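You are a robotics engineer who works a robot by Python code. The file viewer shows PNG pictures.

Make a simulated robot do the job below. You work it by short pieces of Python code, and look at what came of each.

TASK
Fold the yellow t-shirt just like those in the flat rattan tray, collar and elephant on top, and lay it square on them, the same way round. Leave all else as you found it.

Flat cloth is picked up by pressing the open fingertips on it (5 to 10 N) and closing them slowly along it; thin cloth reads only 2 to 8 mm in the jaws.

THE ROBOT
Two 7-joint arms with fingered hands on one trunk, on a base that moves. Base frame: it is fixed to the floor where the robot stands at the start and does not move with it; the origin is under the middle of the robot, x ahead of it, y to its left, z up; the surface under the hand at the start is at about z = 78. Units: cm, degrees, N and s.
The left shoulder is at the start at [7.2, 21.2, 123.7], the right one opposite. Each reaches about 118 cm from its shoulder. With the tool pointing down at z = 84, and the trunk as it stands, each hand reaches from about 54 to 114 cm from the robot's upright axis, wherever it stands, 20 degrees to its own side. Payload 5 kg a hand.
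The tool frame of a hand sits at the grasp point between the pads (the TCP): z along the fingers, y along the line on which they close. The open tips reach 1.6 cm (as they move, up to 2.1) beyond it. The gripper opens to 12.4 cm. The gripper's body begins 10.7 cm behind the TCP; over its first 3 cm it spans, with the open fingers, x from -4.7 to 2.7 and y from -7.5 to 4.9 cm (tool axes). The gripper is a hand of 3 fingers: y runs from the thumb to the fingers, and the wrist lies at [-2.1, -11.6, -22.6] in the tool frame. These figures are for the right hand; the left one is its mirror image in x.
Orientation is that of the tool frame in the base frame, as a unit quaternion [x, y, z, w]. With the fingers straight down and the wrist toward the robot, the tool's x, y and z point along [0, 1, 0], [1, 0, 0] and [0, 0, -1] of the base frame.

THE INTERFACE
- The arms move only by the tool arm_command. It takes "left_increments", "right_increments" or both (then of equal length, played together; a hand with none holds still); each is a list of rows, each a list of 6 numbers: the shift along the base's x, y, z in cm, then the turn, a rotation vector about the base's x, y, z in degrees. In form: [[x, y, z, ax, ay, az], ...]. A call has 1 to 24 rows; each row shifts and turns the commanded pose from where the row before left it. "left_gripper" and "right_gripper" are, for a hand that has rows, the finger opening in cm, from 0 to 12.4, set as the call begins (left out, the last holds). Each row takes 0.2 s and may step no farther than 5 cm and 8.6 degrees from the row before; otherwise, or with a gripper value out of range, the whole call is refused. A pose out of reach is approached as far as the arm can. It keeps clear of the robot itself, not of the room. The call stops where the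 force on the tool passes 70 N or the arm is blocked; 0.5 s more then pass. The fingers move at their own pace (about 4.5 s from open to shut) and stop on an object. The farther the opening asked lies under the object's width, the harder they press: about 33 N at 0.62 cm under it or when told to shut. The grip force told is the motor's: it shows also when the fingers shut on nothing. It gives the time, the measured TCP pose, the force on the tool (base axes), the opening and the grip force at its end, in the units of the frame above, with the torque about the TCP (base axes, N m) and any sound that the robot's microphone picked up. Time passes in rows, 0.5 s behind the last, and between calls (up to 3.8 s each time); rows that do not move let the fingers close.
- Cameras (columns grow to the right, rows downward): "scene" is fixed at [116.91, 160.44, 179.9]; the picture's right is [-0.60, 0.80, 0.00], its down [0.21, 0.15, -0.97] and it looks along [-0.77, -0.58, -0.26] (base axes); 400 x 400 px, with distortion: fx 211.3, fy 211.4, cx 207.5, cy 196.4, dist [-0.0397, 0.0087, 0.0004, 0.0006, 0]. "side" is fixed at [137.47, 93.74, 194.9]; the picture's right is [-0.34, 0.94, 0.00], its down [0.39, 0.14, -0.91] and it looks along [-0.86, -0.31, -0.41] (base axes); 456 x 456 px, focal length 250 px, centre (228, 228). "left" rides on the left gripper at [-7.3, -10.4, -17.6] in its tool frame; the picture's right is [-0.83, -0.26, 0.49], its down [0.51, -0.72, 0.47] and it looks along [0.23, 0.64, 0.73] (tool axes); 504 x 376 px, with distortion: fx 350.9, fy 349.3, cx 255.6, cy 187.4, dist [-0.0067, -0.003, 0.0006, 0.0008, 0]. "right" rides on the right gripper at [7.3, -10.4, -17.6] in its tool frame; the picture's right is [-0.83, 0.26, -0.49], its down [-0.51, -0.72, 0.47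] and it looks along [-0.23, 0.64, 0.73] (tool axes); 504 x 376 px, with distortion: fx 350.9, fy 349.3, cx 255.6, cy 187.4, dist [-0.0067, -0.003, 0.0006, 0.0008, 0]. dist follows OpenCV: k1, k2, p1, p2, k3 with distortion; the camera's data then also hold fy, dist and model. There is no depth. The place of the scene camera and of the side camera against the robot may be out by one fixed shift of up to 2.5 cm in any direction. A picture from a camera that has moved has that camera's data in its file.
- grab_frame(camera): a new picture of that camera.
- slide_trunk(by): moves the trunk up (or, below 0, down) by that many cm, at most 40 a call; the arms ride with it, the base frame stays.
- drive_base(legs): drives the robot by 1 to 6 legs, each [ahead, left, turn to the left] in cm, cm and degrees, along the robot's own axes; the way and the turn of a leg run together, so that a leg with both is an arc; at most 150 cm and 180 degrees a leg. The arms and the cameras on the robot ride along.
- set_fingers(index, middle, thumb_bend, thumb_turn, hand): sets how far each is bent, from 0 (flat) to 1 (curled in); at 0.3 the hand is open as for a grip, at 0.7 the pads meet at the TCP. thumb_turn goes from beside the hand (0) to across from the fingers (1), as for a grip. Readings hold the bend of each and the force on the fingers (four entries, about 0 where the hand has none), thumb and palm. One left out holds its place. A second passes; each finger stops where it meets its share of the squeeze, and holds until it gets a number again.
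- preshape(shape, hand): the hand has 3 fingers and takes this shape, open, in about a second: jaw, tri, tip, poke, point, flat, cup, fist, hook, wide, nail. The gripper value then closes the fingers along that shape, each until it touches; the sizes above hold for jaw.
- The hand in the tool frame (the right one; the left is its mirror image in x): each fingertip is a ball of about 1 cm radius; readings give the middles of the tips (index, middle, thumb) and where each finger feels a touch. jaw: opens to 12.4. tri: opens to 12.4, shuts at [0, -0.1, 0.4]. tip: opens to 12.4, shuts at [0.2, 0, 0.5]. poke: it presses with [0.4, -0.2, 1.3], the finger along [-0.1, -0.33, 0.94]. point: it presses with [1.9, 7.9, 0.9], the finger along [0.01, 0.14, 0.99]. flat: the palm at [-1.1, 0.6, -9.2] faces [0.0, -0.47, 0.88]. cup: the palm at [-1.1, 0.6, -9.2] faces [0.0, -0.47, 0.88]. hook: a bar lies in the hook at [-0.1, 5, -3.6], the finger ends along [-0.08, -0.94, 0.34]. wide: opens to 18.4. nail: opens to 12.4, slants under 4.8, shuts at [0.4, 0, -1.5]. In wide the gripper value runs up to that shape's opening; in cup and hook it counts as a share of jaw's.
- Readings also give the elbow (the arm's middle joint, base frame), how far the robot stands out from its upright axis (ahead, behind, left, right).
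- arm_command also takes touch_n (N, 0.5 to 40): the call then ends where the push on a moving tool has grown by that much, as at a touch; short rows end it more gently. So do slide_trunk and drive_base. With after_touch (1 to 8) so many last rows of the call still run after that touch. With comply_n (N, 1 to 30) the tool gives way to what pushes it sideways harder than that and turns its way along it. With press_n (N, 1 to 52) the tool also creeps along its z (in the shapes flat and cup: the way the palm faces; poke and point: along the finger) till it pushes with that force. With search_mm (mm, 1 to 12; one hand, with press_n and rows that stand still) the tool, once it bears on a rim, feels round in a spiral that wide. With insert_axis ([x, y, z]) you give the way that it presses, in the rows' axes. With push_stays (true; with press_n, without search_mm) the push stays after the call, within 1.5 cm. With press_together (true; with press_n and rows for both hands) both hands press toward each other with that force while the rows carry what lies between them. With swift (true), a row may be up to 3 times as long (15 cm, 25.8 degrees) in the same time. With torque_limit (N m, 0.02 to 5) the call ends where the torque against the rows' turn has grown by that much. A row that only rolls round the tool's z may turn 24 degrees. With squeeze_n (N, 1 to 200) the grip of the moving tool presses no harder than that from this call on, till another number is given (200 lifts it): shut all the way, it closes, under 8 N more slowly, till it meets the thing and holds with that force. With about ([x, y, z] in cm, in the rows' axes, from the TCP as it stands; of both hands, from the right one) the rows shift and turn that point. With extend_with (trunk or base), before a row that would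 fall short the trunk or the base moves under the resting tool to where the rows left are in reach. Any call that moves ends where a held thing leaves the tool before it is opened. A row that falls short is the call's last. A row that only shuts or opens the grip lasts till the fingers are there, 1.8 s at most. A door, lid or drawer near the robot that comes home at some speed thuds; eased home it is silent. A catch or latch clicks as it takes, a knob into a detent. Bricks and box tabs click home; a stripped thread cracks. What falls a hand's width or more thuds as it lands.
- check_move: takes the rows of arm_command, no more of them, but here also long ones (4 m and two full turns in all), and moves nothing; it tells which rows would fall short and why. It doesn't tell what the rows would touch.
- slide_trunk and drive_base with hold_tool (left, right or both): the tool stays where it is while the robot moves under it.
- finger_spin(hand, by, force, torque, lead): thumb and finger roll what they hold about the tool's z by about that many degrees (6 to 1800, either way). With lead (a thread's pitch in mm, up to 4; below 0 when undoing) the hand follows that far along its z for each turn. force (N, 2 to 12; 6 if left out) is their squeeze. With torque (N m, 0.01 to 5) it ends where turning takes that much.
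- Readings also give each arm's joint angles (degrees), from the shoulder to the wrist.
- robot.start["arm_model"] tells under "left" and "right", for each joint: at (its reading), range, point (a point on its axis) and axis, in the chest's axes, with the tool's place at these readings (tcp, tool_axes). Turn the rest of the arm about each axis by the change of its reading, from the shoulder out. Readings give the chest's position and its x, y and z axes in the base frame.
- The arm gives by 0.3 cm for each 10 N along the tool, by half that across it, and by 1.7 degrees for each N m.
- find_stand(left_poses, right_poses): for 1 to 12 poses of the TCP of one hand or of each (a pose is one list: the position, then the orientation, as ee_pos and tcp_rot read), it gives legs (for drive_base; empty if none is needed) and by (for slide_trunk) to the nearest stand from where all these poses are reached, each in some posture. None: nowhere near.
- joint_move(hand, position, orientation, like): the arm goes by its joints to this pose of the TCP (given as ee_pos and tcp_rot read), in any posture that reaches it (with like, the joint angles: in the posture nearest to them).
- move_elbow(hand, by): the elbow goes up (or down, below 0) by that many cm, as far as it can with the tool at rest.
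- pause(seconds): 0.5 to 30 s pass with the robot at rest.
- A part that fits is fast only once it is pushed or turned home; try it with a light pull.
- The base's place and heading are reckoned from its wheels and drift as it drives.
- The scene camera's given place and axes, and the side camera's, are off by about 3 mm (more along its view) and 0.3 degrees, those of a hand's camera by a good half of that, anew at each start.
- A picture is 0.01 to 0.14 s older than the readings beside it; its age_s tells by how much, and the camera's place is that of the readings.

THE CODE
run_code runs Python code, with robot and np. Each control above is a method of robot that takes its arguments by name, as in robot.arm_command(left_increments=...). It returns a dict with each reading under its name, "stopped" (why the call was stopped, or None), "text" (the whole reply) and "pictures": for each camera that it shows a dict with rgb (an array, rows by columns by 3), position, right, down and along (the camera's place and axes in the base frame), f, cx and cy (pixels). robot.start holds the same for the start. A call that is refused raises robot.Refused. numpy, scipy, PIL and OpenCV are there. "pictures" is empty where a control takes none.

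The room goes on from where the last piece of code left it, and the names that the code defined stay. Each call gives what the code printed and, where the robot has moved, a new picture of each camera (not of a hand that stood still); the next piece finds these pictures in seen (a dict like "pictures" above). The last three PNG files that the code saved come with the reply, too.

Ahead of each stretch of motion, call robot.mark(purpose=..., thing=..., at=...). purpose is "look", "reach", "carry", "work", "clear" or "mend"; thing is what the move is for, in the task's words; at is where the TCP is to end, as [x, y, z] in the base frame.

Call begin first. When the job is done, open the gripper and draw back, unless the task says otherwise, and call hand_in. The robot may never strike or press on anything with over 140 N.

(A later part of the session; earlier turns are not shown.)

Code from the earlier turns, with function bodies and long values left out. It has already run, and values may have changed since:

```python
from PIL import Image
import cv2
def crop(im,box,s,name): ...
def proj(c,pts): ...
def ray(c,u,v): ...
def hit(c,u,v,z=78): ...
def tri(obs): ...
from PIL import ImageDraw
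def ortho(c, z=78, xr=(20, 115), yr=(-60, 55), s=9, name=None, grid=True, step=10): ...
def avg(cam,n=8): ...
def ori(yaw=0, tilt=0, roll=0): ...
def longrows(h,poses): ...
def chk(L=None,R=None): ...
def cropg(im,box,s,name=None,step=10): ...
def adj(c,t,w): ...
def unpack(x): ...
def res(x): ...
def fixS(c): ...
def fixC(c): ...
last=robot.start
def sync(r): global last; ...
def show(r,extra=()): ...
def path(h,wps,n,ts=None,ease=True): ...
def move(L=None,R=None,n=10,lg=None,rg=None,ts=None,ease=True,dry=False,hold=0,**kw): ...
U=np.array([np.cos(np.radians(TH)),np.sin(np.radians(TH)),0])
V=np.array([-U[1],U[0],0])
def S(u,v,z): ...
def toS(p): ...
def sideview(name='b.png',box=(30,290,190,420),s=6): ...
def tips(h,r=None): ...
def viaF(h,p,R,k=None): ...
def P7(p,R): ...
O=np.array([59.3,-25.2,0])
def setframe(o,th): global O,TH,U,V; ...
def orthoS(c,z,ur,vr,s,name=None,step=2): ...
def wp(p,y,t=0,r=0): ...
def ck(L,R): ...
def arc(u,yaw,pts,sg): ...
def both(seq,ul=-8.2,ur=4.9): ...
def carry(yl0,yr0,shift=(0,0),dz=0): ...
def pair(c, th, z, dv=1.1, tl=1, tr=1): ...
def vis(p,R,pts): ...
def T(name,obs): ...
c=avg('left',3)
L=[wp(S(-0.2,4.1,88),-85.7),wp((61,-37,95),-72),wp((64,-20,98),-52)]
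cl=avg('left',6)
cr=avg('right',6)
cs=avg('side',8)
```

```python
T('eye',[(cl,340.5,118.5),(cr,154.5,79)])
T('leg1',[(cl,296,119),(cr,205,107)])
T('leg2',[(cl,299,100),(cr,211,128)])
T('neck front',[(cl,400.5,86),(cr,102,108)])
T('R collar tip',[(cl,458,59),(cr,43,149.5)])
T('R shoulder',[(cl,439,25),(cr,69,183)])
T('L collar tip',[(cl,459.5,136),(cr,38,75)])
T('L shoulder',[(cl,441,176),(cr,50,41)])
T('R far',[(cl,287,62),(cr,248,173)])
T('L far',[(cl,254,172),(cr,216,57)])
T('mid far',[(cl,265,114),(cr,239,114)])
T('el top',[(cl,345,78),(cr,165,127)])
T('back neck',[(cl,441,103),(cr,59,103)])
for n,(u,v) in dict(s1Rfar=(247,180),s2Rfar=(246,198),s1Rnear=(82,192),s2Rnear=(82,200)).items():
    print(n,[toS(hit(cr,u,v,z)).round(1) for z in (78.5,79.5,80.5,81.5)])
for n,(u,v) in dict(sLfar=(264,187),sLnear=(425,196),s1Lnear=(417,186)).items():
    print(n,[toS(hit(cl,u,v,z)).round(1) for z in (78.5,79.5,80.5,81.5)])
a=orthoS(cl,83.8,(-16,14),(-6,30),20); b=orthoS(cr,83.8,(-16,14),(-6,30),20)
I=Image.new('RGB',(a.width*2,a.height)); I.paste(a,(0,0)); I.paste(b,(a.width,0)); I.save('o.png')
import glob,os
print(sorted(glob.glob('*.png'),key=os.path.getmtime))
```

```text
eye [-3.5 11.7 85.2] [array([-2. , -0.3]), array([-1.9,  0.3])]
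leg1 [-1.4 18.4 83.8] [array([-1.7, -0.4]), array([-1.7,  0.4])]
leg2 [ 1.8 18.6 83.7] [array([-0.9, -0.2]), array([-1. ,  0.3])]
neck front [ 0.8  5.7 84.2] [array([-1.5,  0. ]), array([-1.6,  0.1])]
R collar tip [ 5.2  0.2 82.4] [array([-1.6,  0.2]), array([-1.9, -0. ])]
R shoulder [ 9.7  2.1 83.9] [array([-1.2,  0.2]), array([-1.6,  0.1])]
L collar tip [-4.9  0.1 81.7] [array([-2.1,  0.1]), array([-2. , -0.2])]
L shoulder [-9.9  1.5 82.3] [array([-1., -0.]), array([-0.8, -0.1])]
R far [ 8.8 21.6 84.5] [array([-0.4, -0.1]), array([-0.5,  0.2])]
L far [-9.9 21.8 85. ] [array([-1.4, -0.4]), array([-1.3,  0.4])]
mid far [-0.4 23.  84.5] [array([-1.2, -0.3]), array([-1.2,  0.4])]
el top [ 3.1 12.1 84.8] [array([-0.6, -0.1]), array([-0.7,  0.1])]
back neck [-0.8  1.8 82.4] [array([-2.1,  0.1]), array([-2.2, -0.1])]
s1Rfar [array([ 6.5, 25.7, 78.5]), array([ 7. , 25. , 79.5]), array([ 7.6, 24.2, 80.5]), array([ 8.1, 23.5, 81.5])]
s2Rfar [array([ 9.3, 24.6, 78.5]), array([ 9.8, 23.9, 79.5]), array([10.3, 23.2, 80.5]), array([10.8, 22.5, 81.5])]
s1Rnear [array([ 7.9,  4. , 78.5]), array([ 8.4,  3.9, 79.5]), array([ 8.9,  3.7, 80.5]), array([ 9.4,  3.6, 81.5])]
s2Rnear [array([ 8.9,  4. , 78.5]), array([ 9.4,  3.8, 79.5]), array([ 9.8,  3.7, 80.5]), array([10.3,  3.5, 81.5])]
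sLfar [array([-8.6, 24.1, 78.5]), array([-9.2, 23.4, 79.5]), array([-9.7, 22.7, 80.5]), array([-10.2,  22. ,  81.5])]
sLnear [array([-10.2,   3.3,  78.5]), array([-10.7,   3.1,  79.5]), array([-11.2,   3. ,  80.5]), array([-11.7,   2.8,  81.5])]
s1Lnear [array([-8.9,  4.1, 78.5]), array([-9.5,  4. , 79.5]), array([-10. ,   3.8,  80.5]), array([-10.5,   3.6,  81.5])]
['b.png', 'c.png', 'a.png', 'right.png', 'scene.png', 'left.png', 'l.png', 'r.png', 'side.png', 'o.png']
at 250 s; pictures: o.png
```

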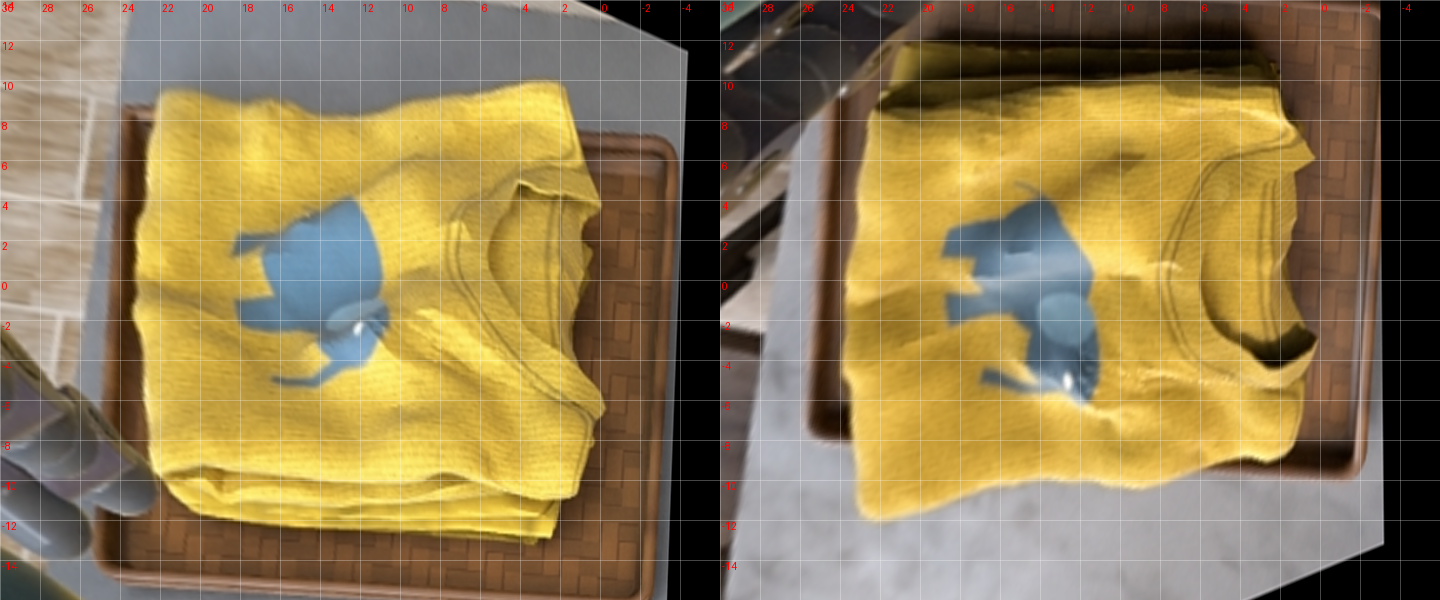

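```python
def vplane(c,kind,val,ar,zr,s):
    A,Zz=np.meshgrid(np.arange(ar[0],ar[1],1/s),np.arange(zr[1],zr[0],-1/s))
    pts=(O+A[...,None]*U+val*V if kind=='v' else O+val*U+A[...,None]*V)+Zz[...,None]*np.array([0,0,1.])
    uv=np.nan_to_num(proj(c,pts),nan=-10).astype(np.float32)
    I=Image.fromarray(cv2.remap(c['rgb'],uv[...,0],uv[...,1],cv2.INTER_CUBIC));d=ImageDraw.Draw(I,'RGBA')
    for z in range(int(zr[0]),int(zr[1])+1):
        d.line([(0,(zr[1]-z)*s),(I.width,(zr[1]-z)*s)],fill=(255,255,255,50)); d.text((2,(zr[1]-z)*s),str(z),fill=(255,0,0,255))
    for a in range(int(ar[0]),int(ar[1])+1,2):
        d.text(((a-ar[0])*s,2),str(a),fill=(255,0,0,255))
    return I
cs=avg('side',16); fs=fixS(cs); cc=avg('scene',16); fc=fixC(cc)
ims=[vplane(fs,'v',23.5,(-16,16),(76,88),28),vplane(fs,'u',-10.3,(-4,28),(76,88),28),vplane(fc,'u',-10.3,(-4,28),(76,88),28)]
I=Image.new('RGB',(ims[0].width,sum(i.height for i in ims)));y=0
for i in ims: I.paste(i,(0,y)); y+=i.height
I.save('v.png')
cropg(cl['rgb'],(245,140,465,215),5,'l.png',10)
cropg(cr['rgb'],(35,140,260,215),5,'r.png',10)
```

```text
at 250 s; pictures: v.png, l.png, r.png
```

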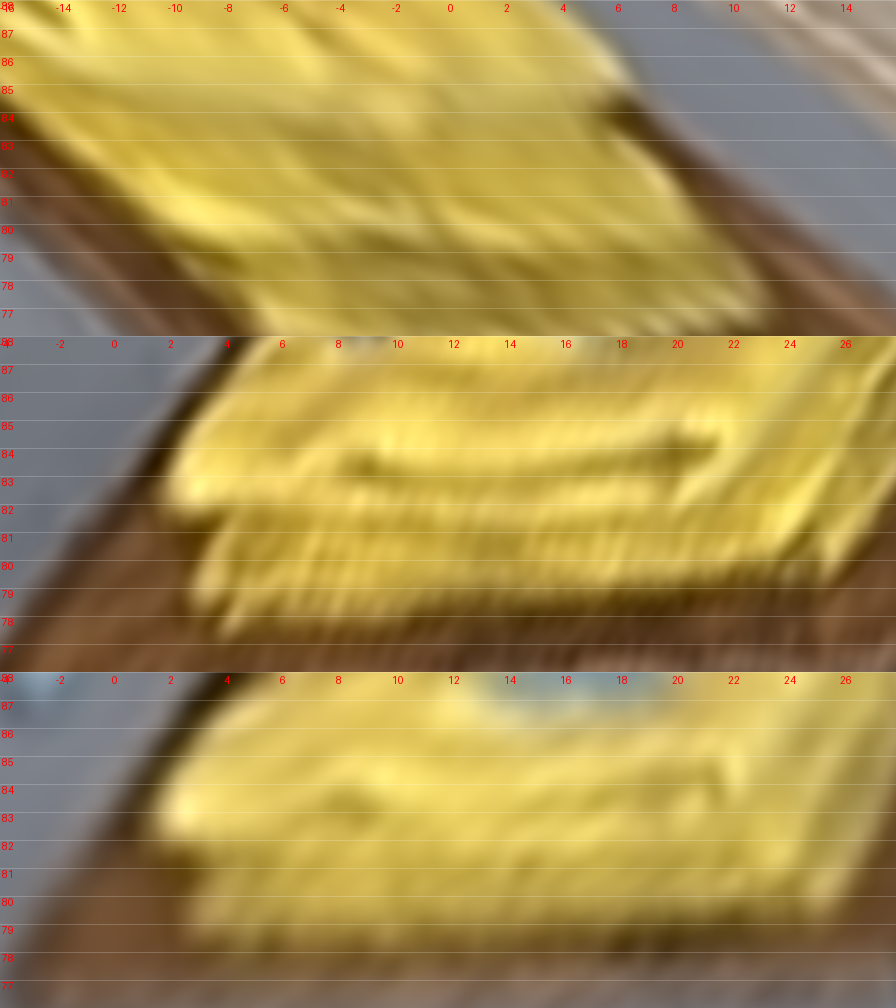

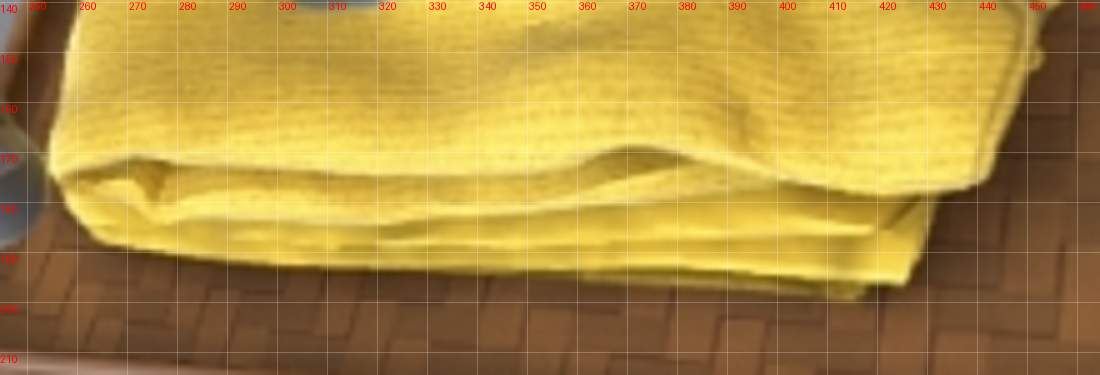

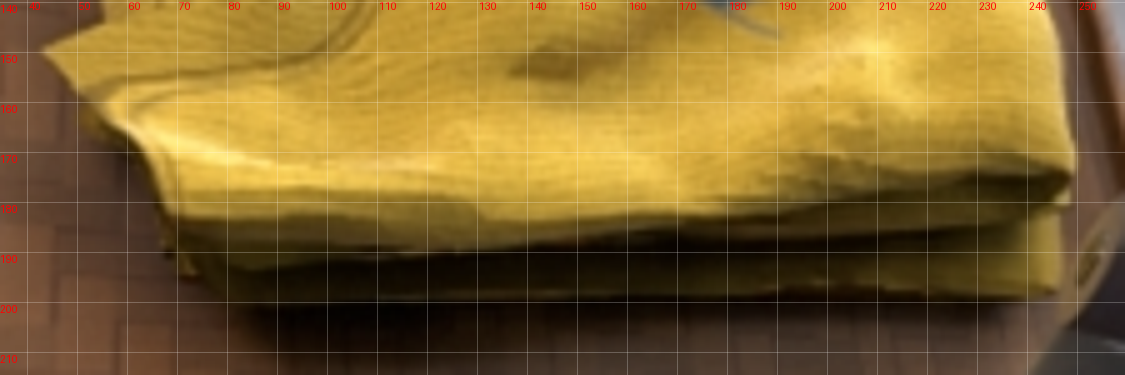

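```python
from scipy.ndimage import gaussian_filter as gf
cl=avg('left',12); cr=avg('right',12)
s=5
us=np.arange(12,-13,-1/s);vs=np.arange(26,-2,-1/s);A,B=np.meshgrid(us,vs,indexing='ij')
zs=np.arange(80,87.1,.2); sc=[]
def samp(c,z,du):
    pts=O+A[...,None]*U+B[...,None]*V+[0,0,z];uv=(np.nan_to_num(proj(c,pts),nan=-10)+[du,0]).astype(np.float32)
    im=cv2.remap(c['rgb'].astype(np.float32),uv[...,0],uv[...,1],cv2.INTER_CUBIC)
    g=np.log(np.clip(im[...,0],5,255)); return gf(g,.7)-gf(g,5)
for z in zs:
    a=samp(cl,z,1.5);b=samp(cr,z,1.5)
    sc.append(gf(a*b,5)/np.sqrt(gf(a*a,5)*gf(b*b,5)+1e-8))
sc=np.array(sc); H=zs[sc.argmax(0)]; Q=sc.max(0)
print('    v:',' '.join('%5d'%v for v in range(22,0,-2)))
for u in range(8,-10,-2):
    i=np.argmin(abs(us-u)); print('u=%3d '%u,' '.join(('%5.1f'%H[i,np.argmin(abs(vs-v))]) if Q[i,np.argmin(abs(vs-v))]>.55 else '    .' for v in range(22,0,-2)))
```

```text
v:    22    20    18    16    14    12    10     8     6     4     2
u=  8   86.4  84.4  84.0     .  82.8  83.0  83.2  83.2  83.4  83.8  84.0
u=  6   84.4  84.8  83.6  83.6  83.6     .  83.8  83.8     .     .     .
u=  4   84.2  85.0  83.6  83.6  83.6     .  84.0     .     .  83.4  82.2
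u=  2   84.4  83.8  83.8  83.6  83.8  84.4  84.4  84.8  84.8  83.4  81.8
u=  0   84.4  83.8  83.8  83.8     .  84.0  84.0  84.6  84.8  84.6  81.8
u= -2   85.0  87.0  83.6  83.4  83.6  85.6  84.6  84.8     .     .  81.8
u= -4   85.6  85.4  83.6  83.8     .     .  85.2     .  80.2     .     .
u= -6   84.2  85.0  83.8  83.8  86.8     .     .  84.6  84.2     .     .
u= -8   84.0  85.2     .  84.2  84.0     .  86.0  86.0     .  82.6  82.6
at 250 s; pictures: none, as the robot has not moved
```

```python
s0=robot.start['pictures']['side']; c0=robot.start['pictures']['scene']
a=cropg(s0['rgb'],(0,280,200,420),3);b=cropg(cs['rgb'],(0,280,200,420),3)
a2=cropg(s0['rgb'],(0,295,100,362),6);b2=cropg(cs['rgb'],(0,295,100,362),6)
I=Image.new('RGB',(1200,a.height+a2.height)); I.paste(a,(0,0)); I.paste(b,(600,0)); I.paste(a2,(0,a.height)); I.paste(b2,(600,a.height)); I.save('cmp.png')
d1=np.abs(gf(s0['rgb'].astype(float),(1,1,0))-gf(cs['rgb'].astype(float),(1,1,0))).max(2)
d2=np.abs(gf(c0['rgb'].astype(float),(1,1,0))-gf(cc['rgb'].astype(float),(1,1,0))).max(2)
D=np.zeros((456,856)); D[:,:456]=d1; D[:400,456:]=d2
Image.fromarray(np.clip(D*4,0,255).astype(np.uint8)).save('diff.png')
```

```text
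at 250 s; pictures: cmp.png, diff.png
```

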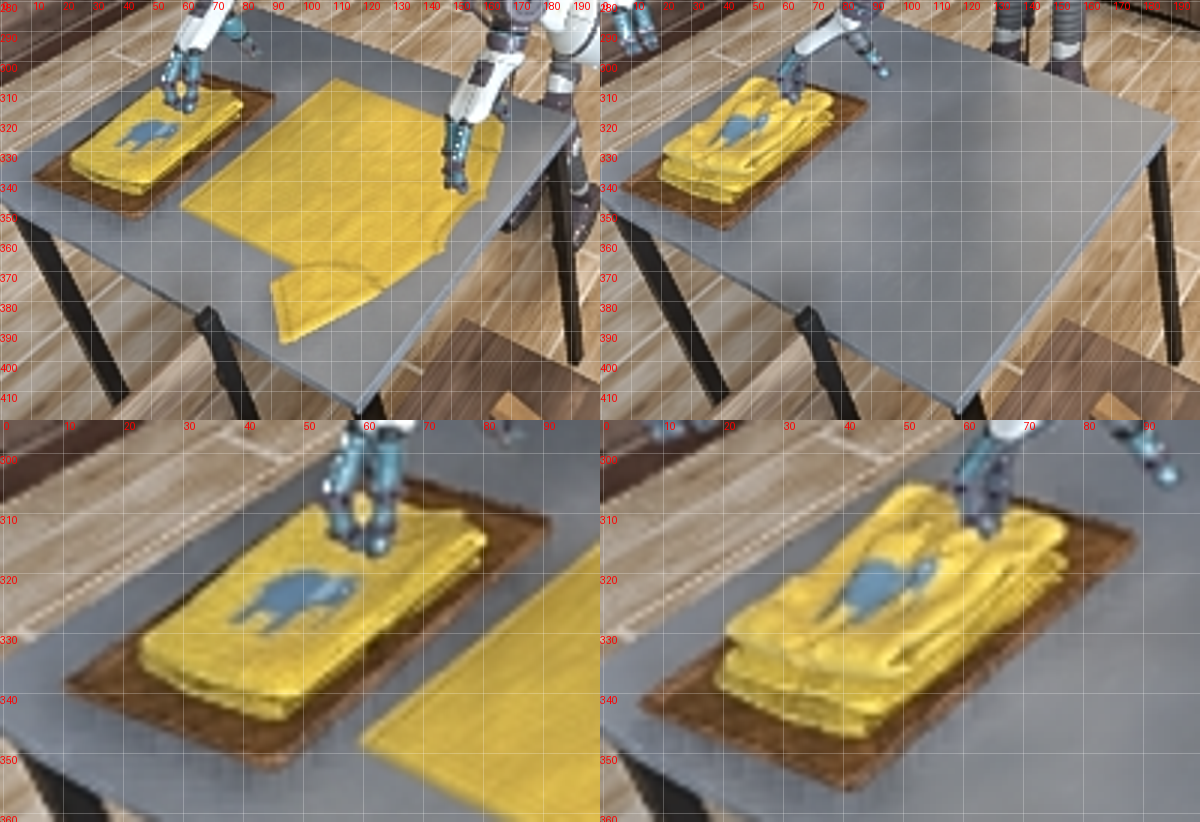

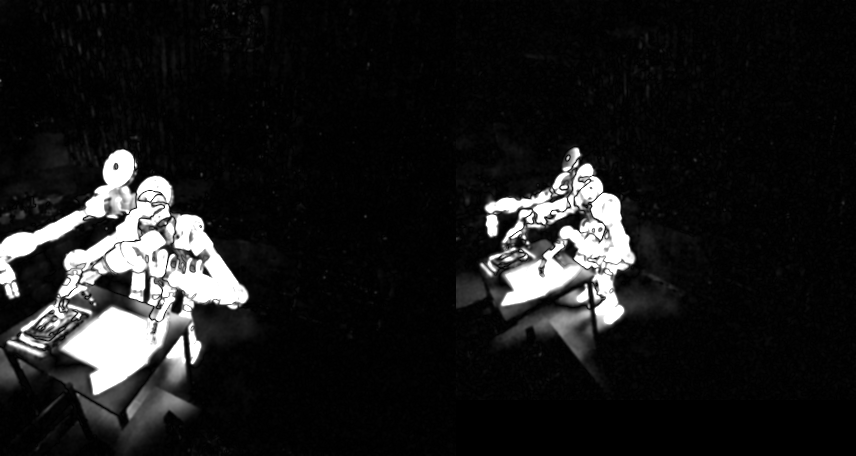

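```python
f0=fixS(s0)
for n,p0,p1 in [('far-left',(44.5,352.3),(41.3,356)),('far-right',(9.8,338.2),(6,341.5)),('near-left',(90.8,311),(88.5,314))]:
    a=hit(f0,*p0,79);b=hit(fs,*p1,79);print(n,a.round(1),b.round(1),(b-a).round(1))
print(last['left_ee_pos'],last['right_ee_pos'],last['left_finger_gap'],last['right_finger_gap'])
```

```text
far-left [ 82.7 -29.9  79. ] [ 84.8 -29.3  79. ] [2.2 0.6 0. ]
far-right [ 82.9 -57.1  79. ] [ 85.1 -56.7  79. ] [2.2 0.5 0. ]
near-left [ 50.7 -31.7  79. ] [ 53.2 -30.9  79. ] [ 2.5  0.8 -0. ]
[63.97, -20.11, 98.0] [67.91, -67.2, 97.95] 11.9 3.25
at 250 s; pictures: none, as the robot has not moved
```

```python
L=[wp((57,-13,103),-45)]; R=[wp((60,-70,103),50)]
t=robot.check_move(left_increments=path('left',L,10),right_increments=path('right',R,10))['text']; print(t[:300])
if 'every row is in reach' in t:
    robot.mark(purpose='clear',thing='yellow t-shirt',at=[60,-70,103])
    r=move(L=L,R=R,n=12,lg=12.4,rg=12.4,hold=3)
    cl=avg('left',6); Image.fromarray(cl['rgb']).resize((1008,752),Image.BICUBIC).save('left.png')
    cr=avg('right',6); Image.fromarray(cr['rgb']).resize((1008,752),Image.BICUBIC).save('right.png')
```

```text
every row is in reach
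left fingertips at the last pose, as now bent (base frame): [[61.4, -18.5, 102.6], [63.2, -16.9, 102.5], [51.8, -7.8, 102.8]]
right fingertips at the last pose, as now bent (base frame): [[61.1, -67.5, 102.5], [62.9, -69.0, 102.6], [58.3, -72.0, 102.7]]
t 252.6 stopped None
left [57.04, -12.86, 102.98] yaw,tilt,roll [-45.1   0.1   0.3] F [-0.3, -0.2, -0.1] gap 11.9 grip 0.1 ff [0.0, 0.0, 0.1, 0.1, 0.1, 0.0]
right [60.06, -69.94, 102.98] yaw,tilt,roll [50.2  0.1  0. ] F [0.1, 0.2, -0.3] gap 11.66 grip 0.0 ff [0.1, 0.0, 0.0, 0.0, 0.0, 0.1]
at 254 s; pictures: scene, right, left, side, left.png, right.png
```

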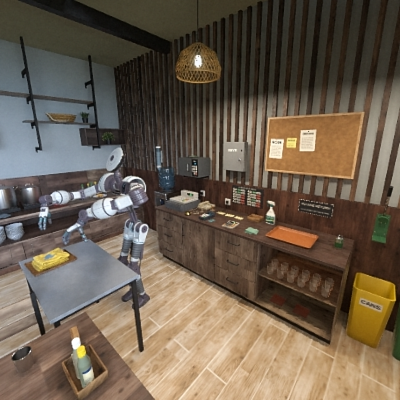

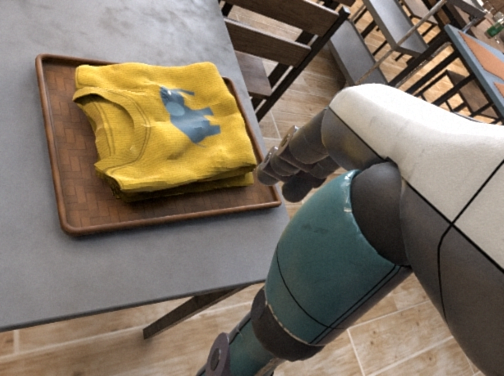

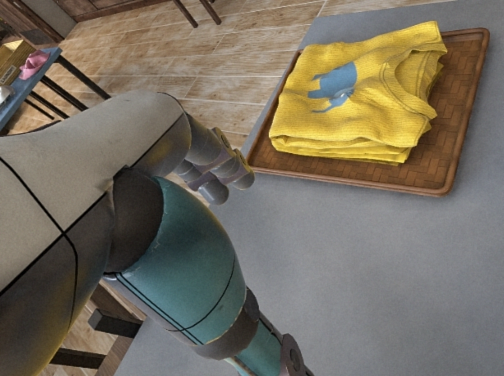

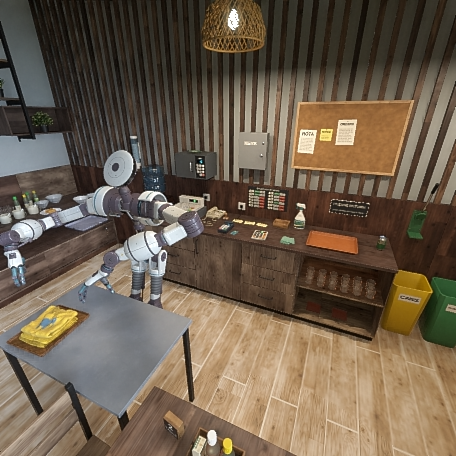

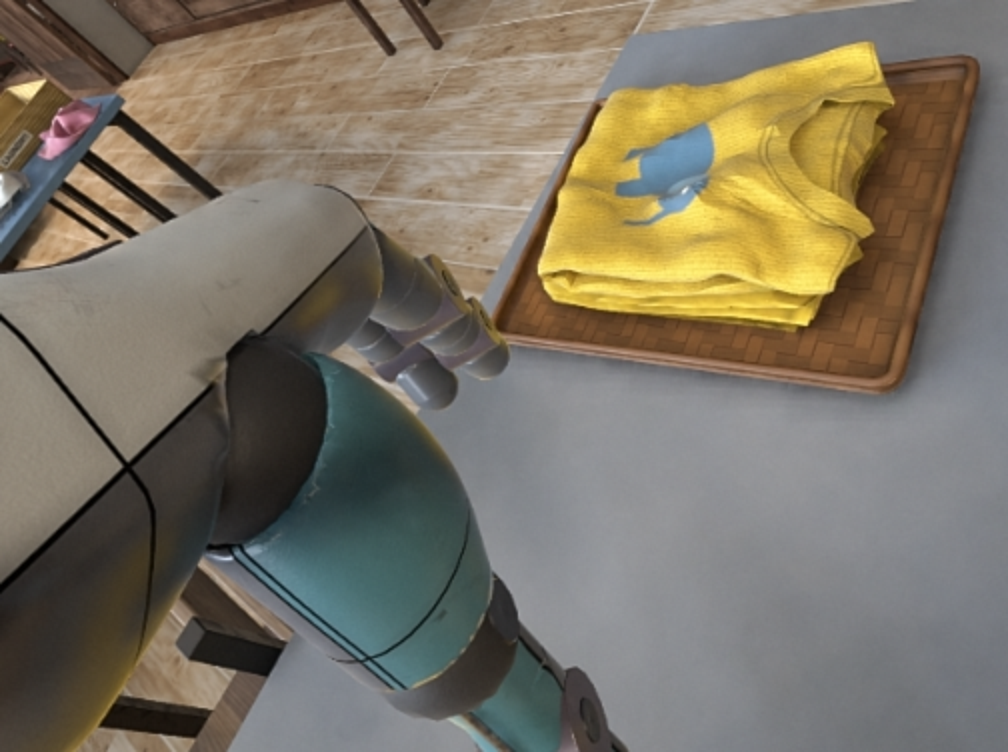

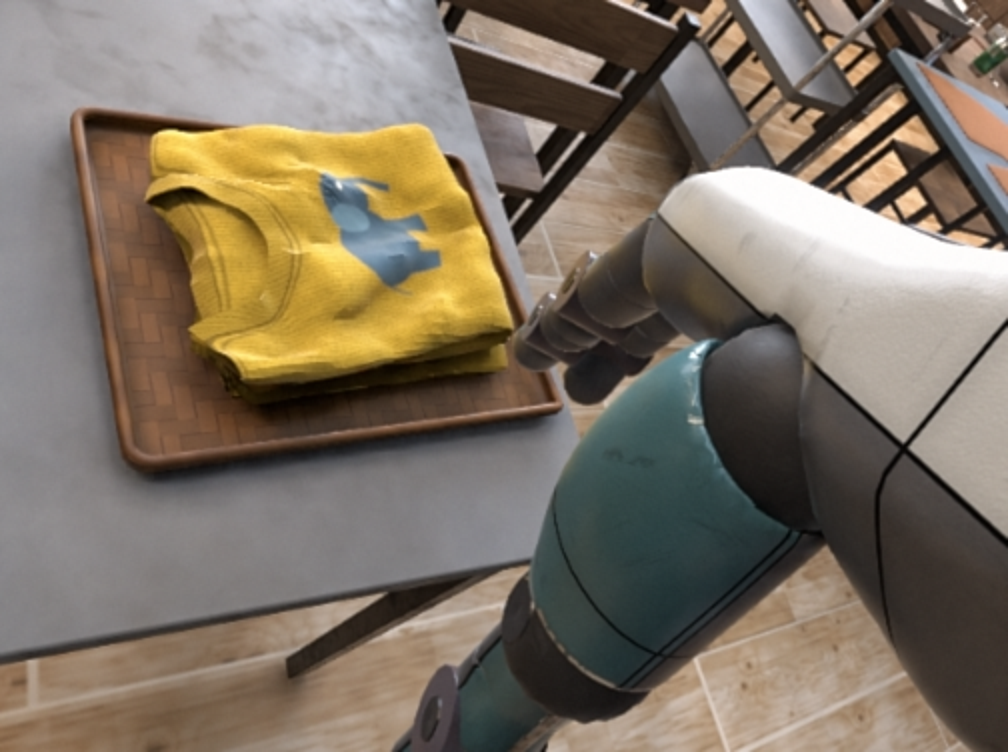

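Request:
hand_in()

```text
Handed in.
```

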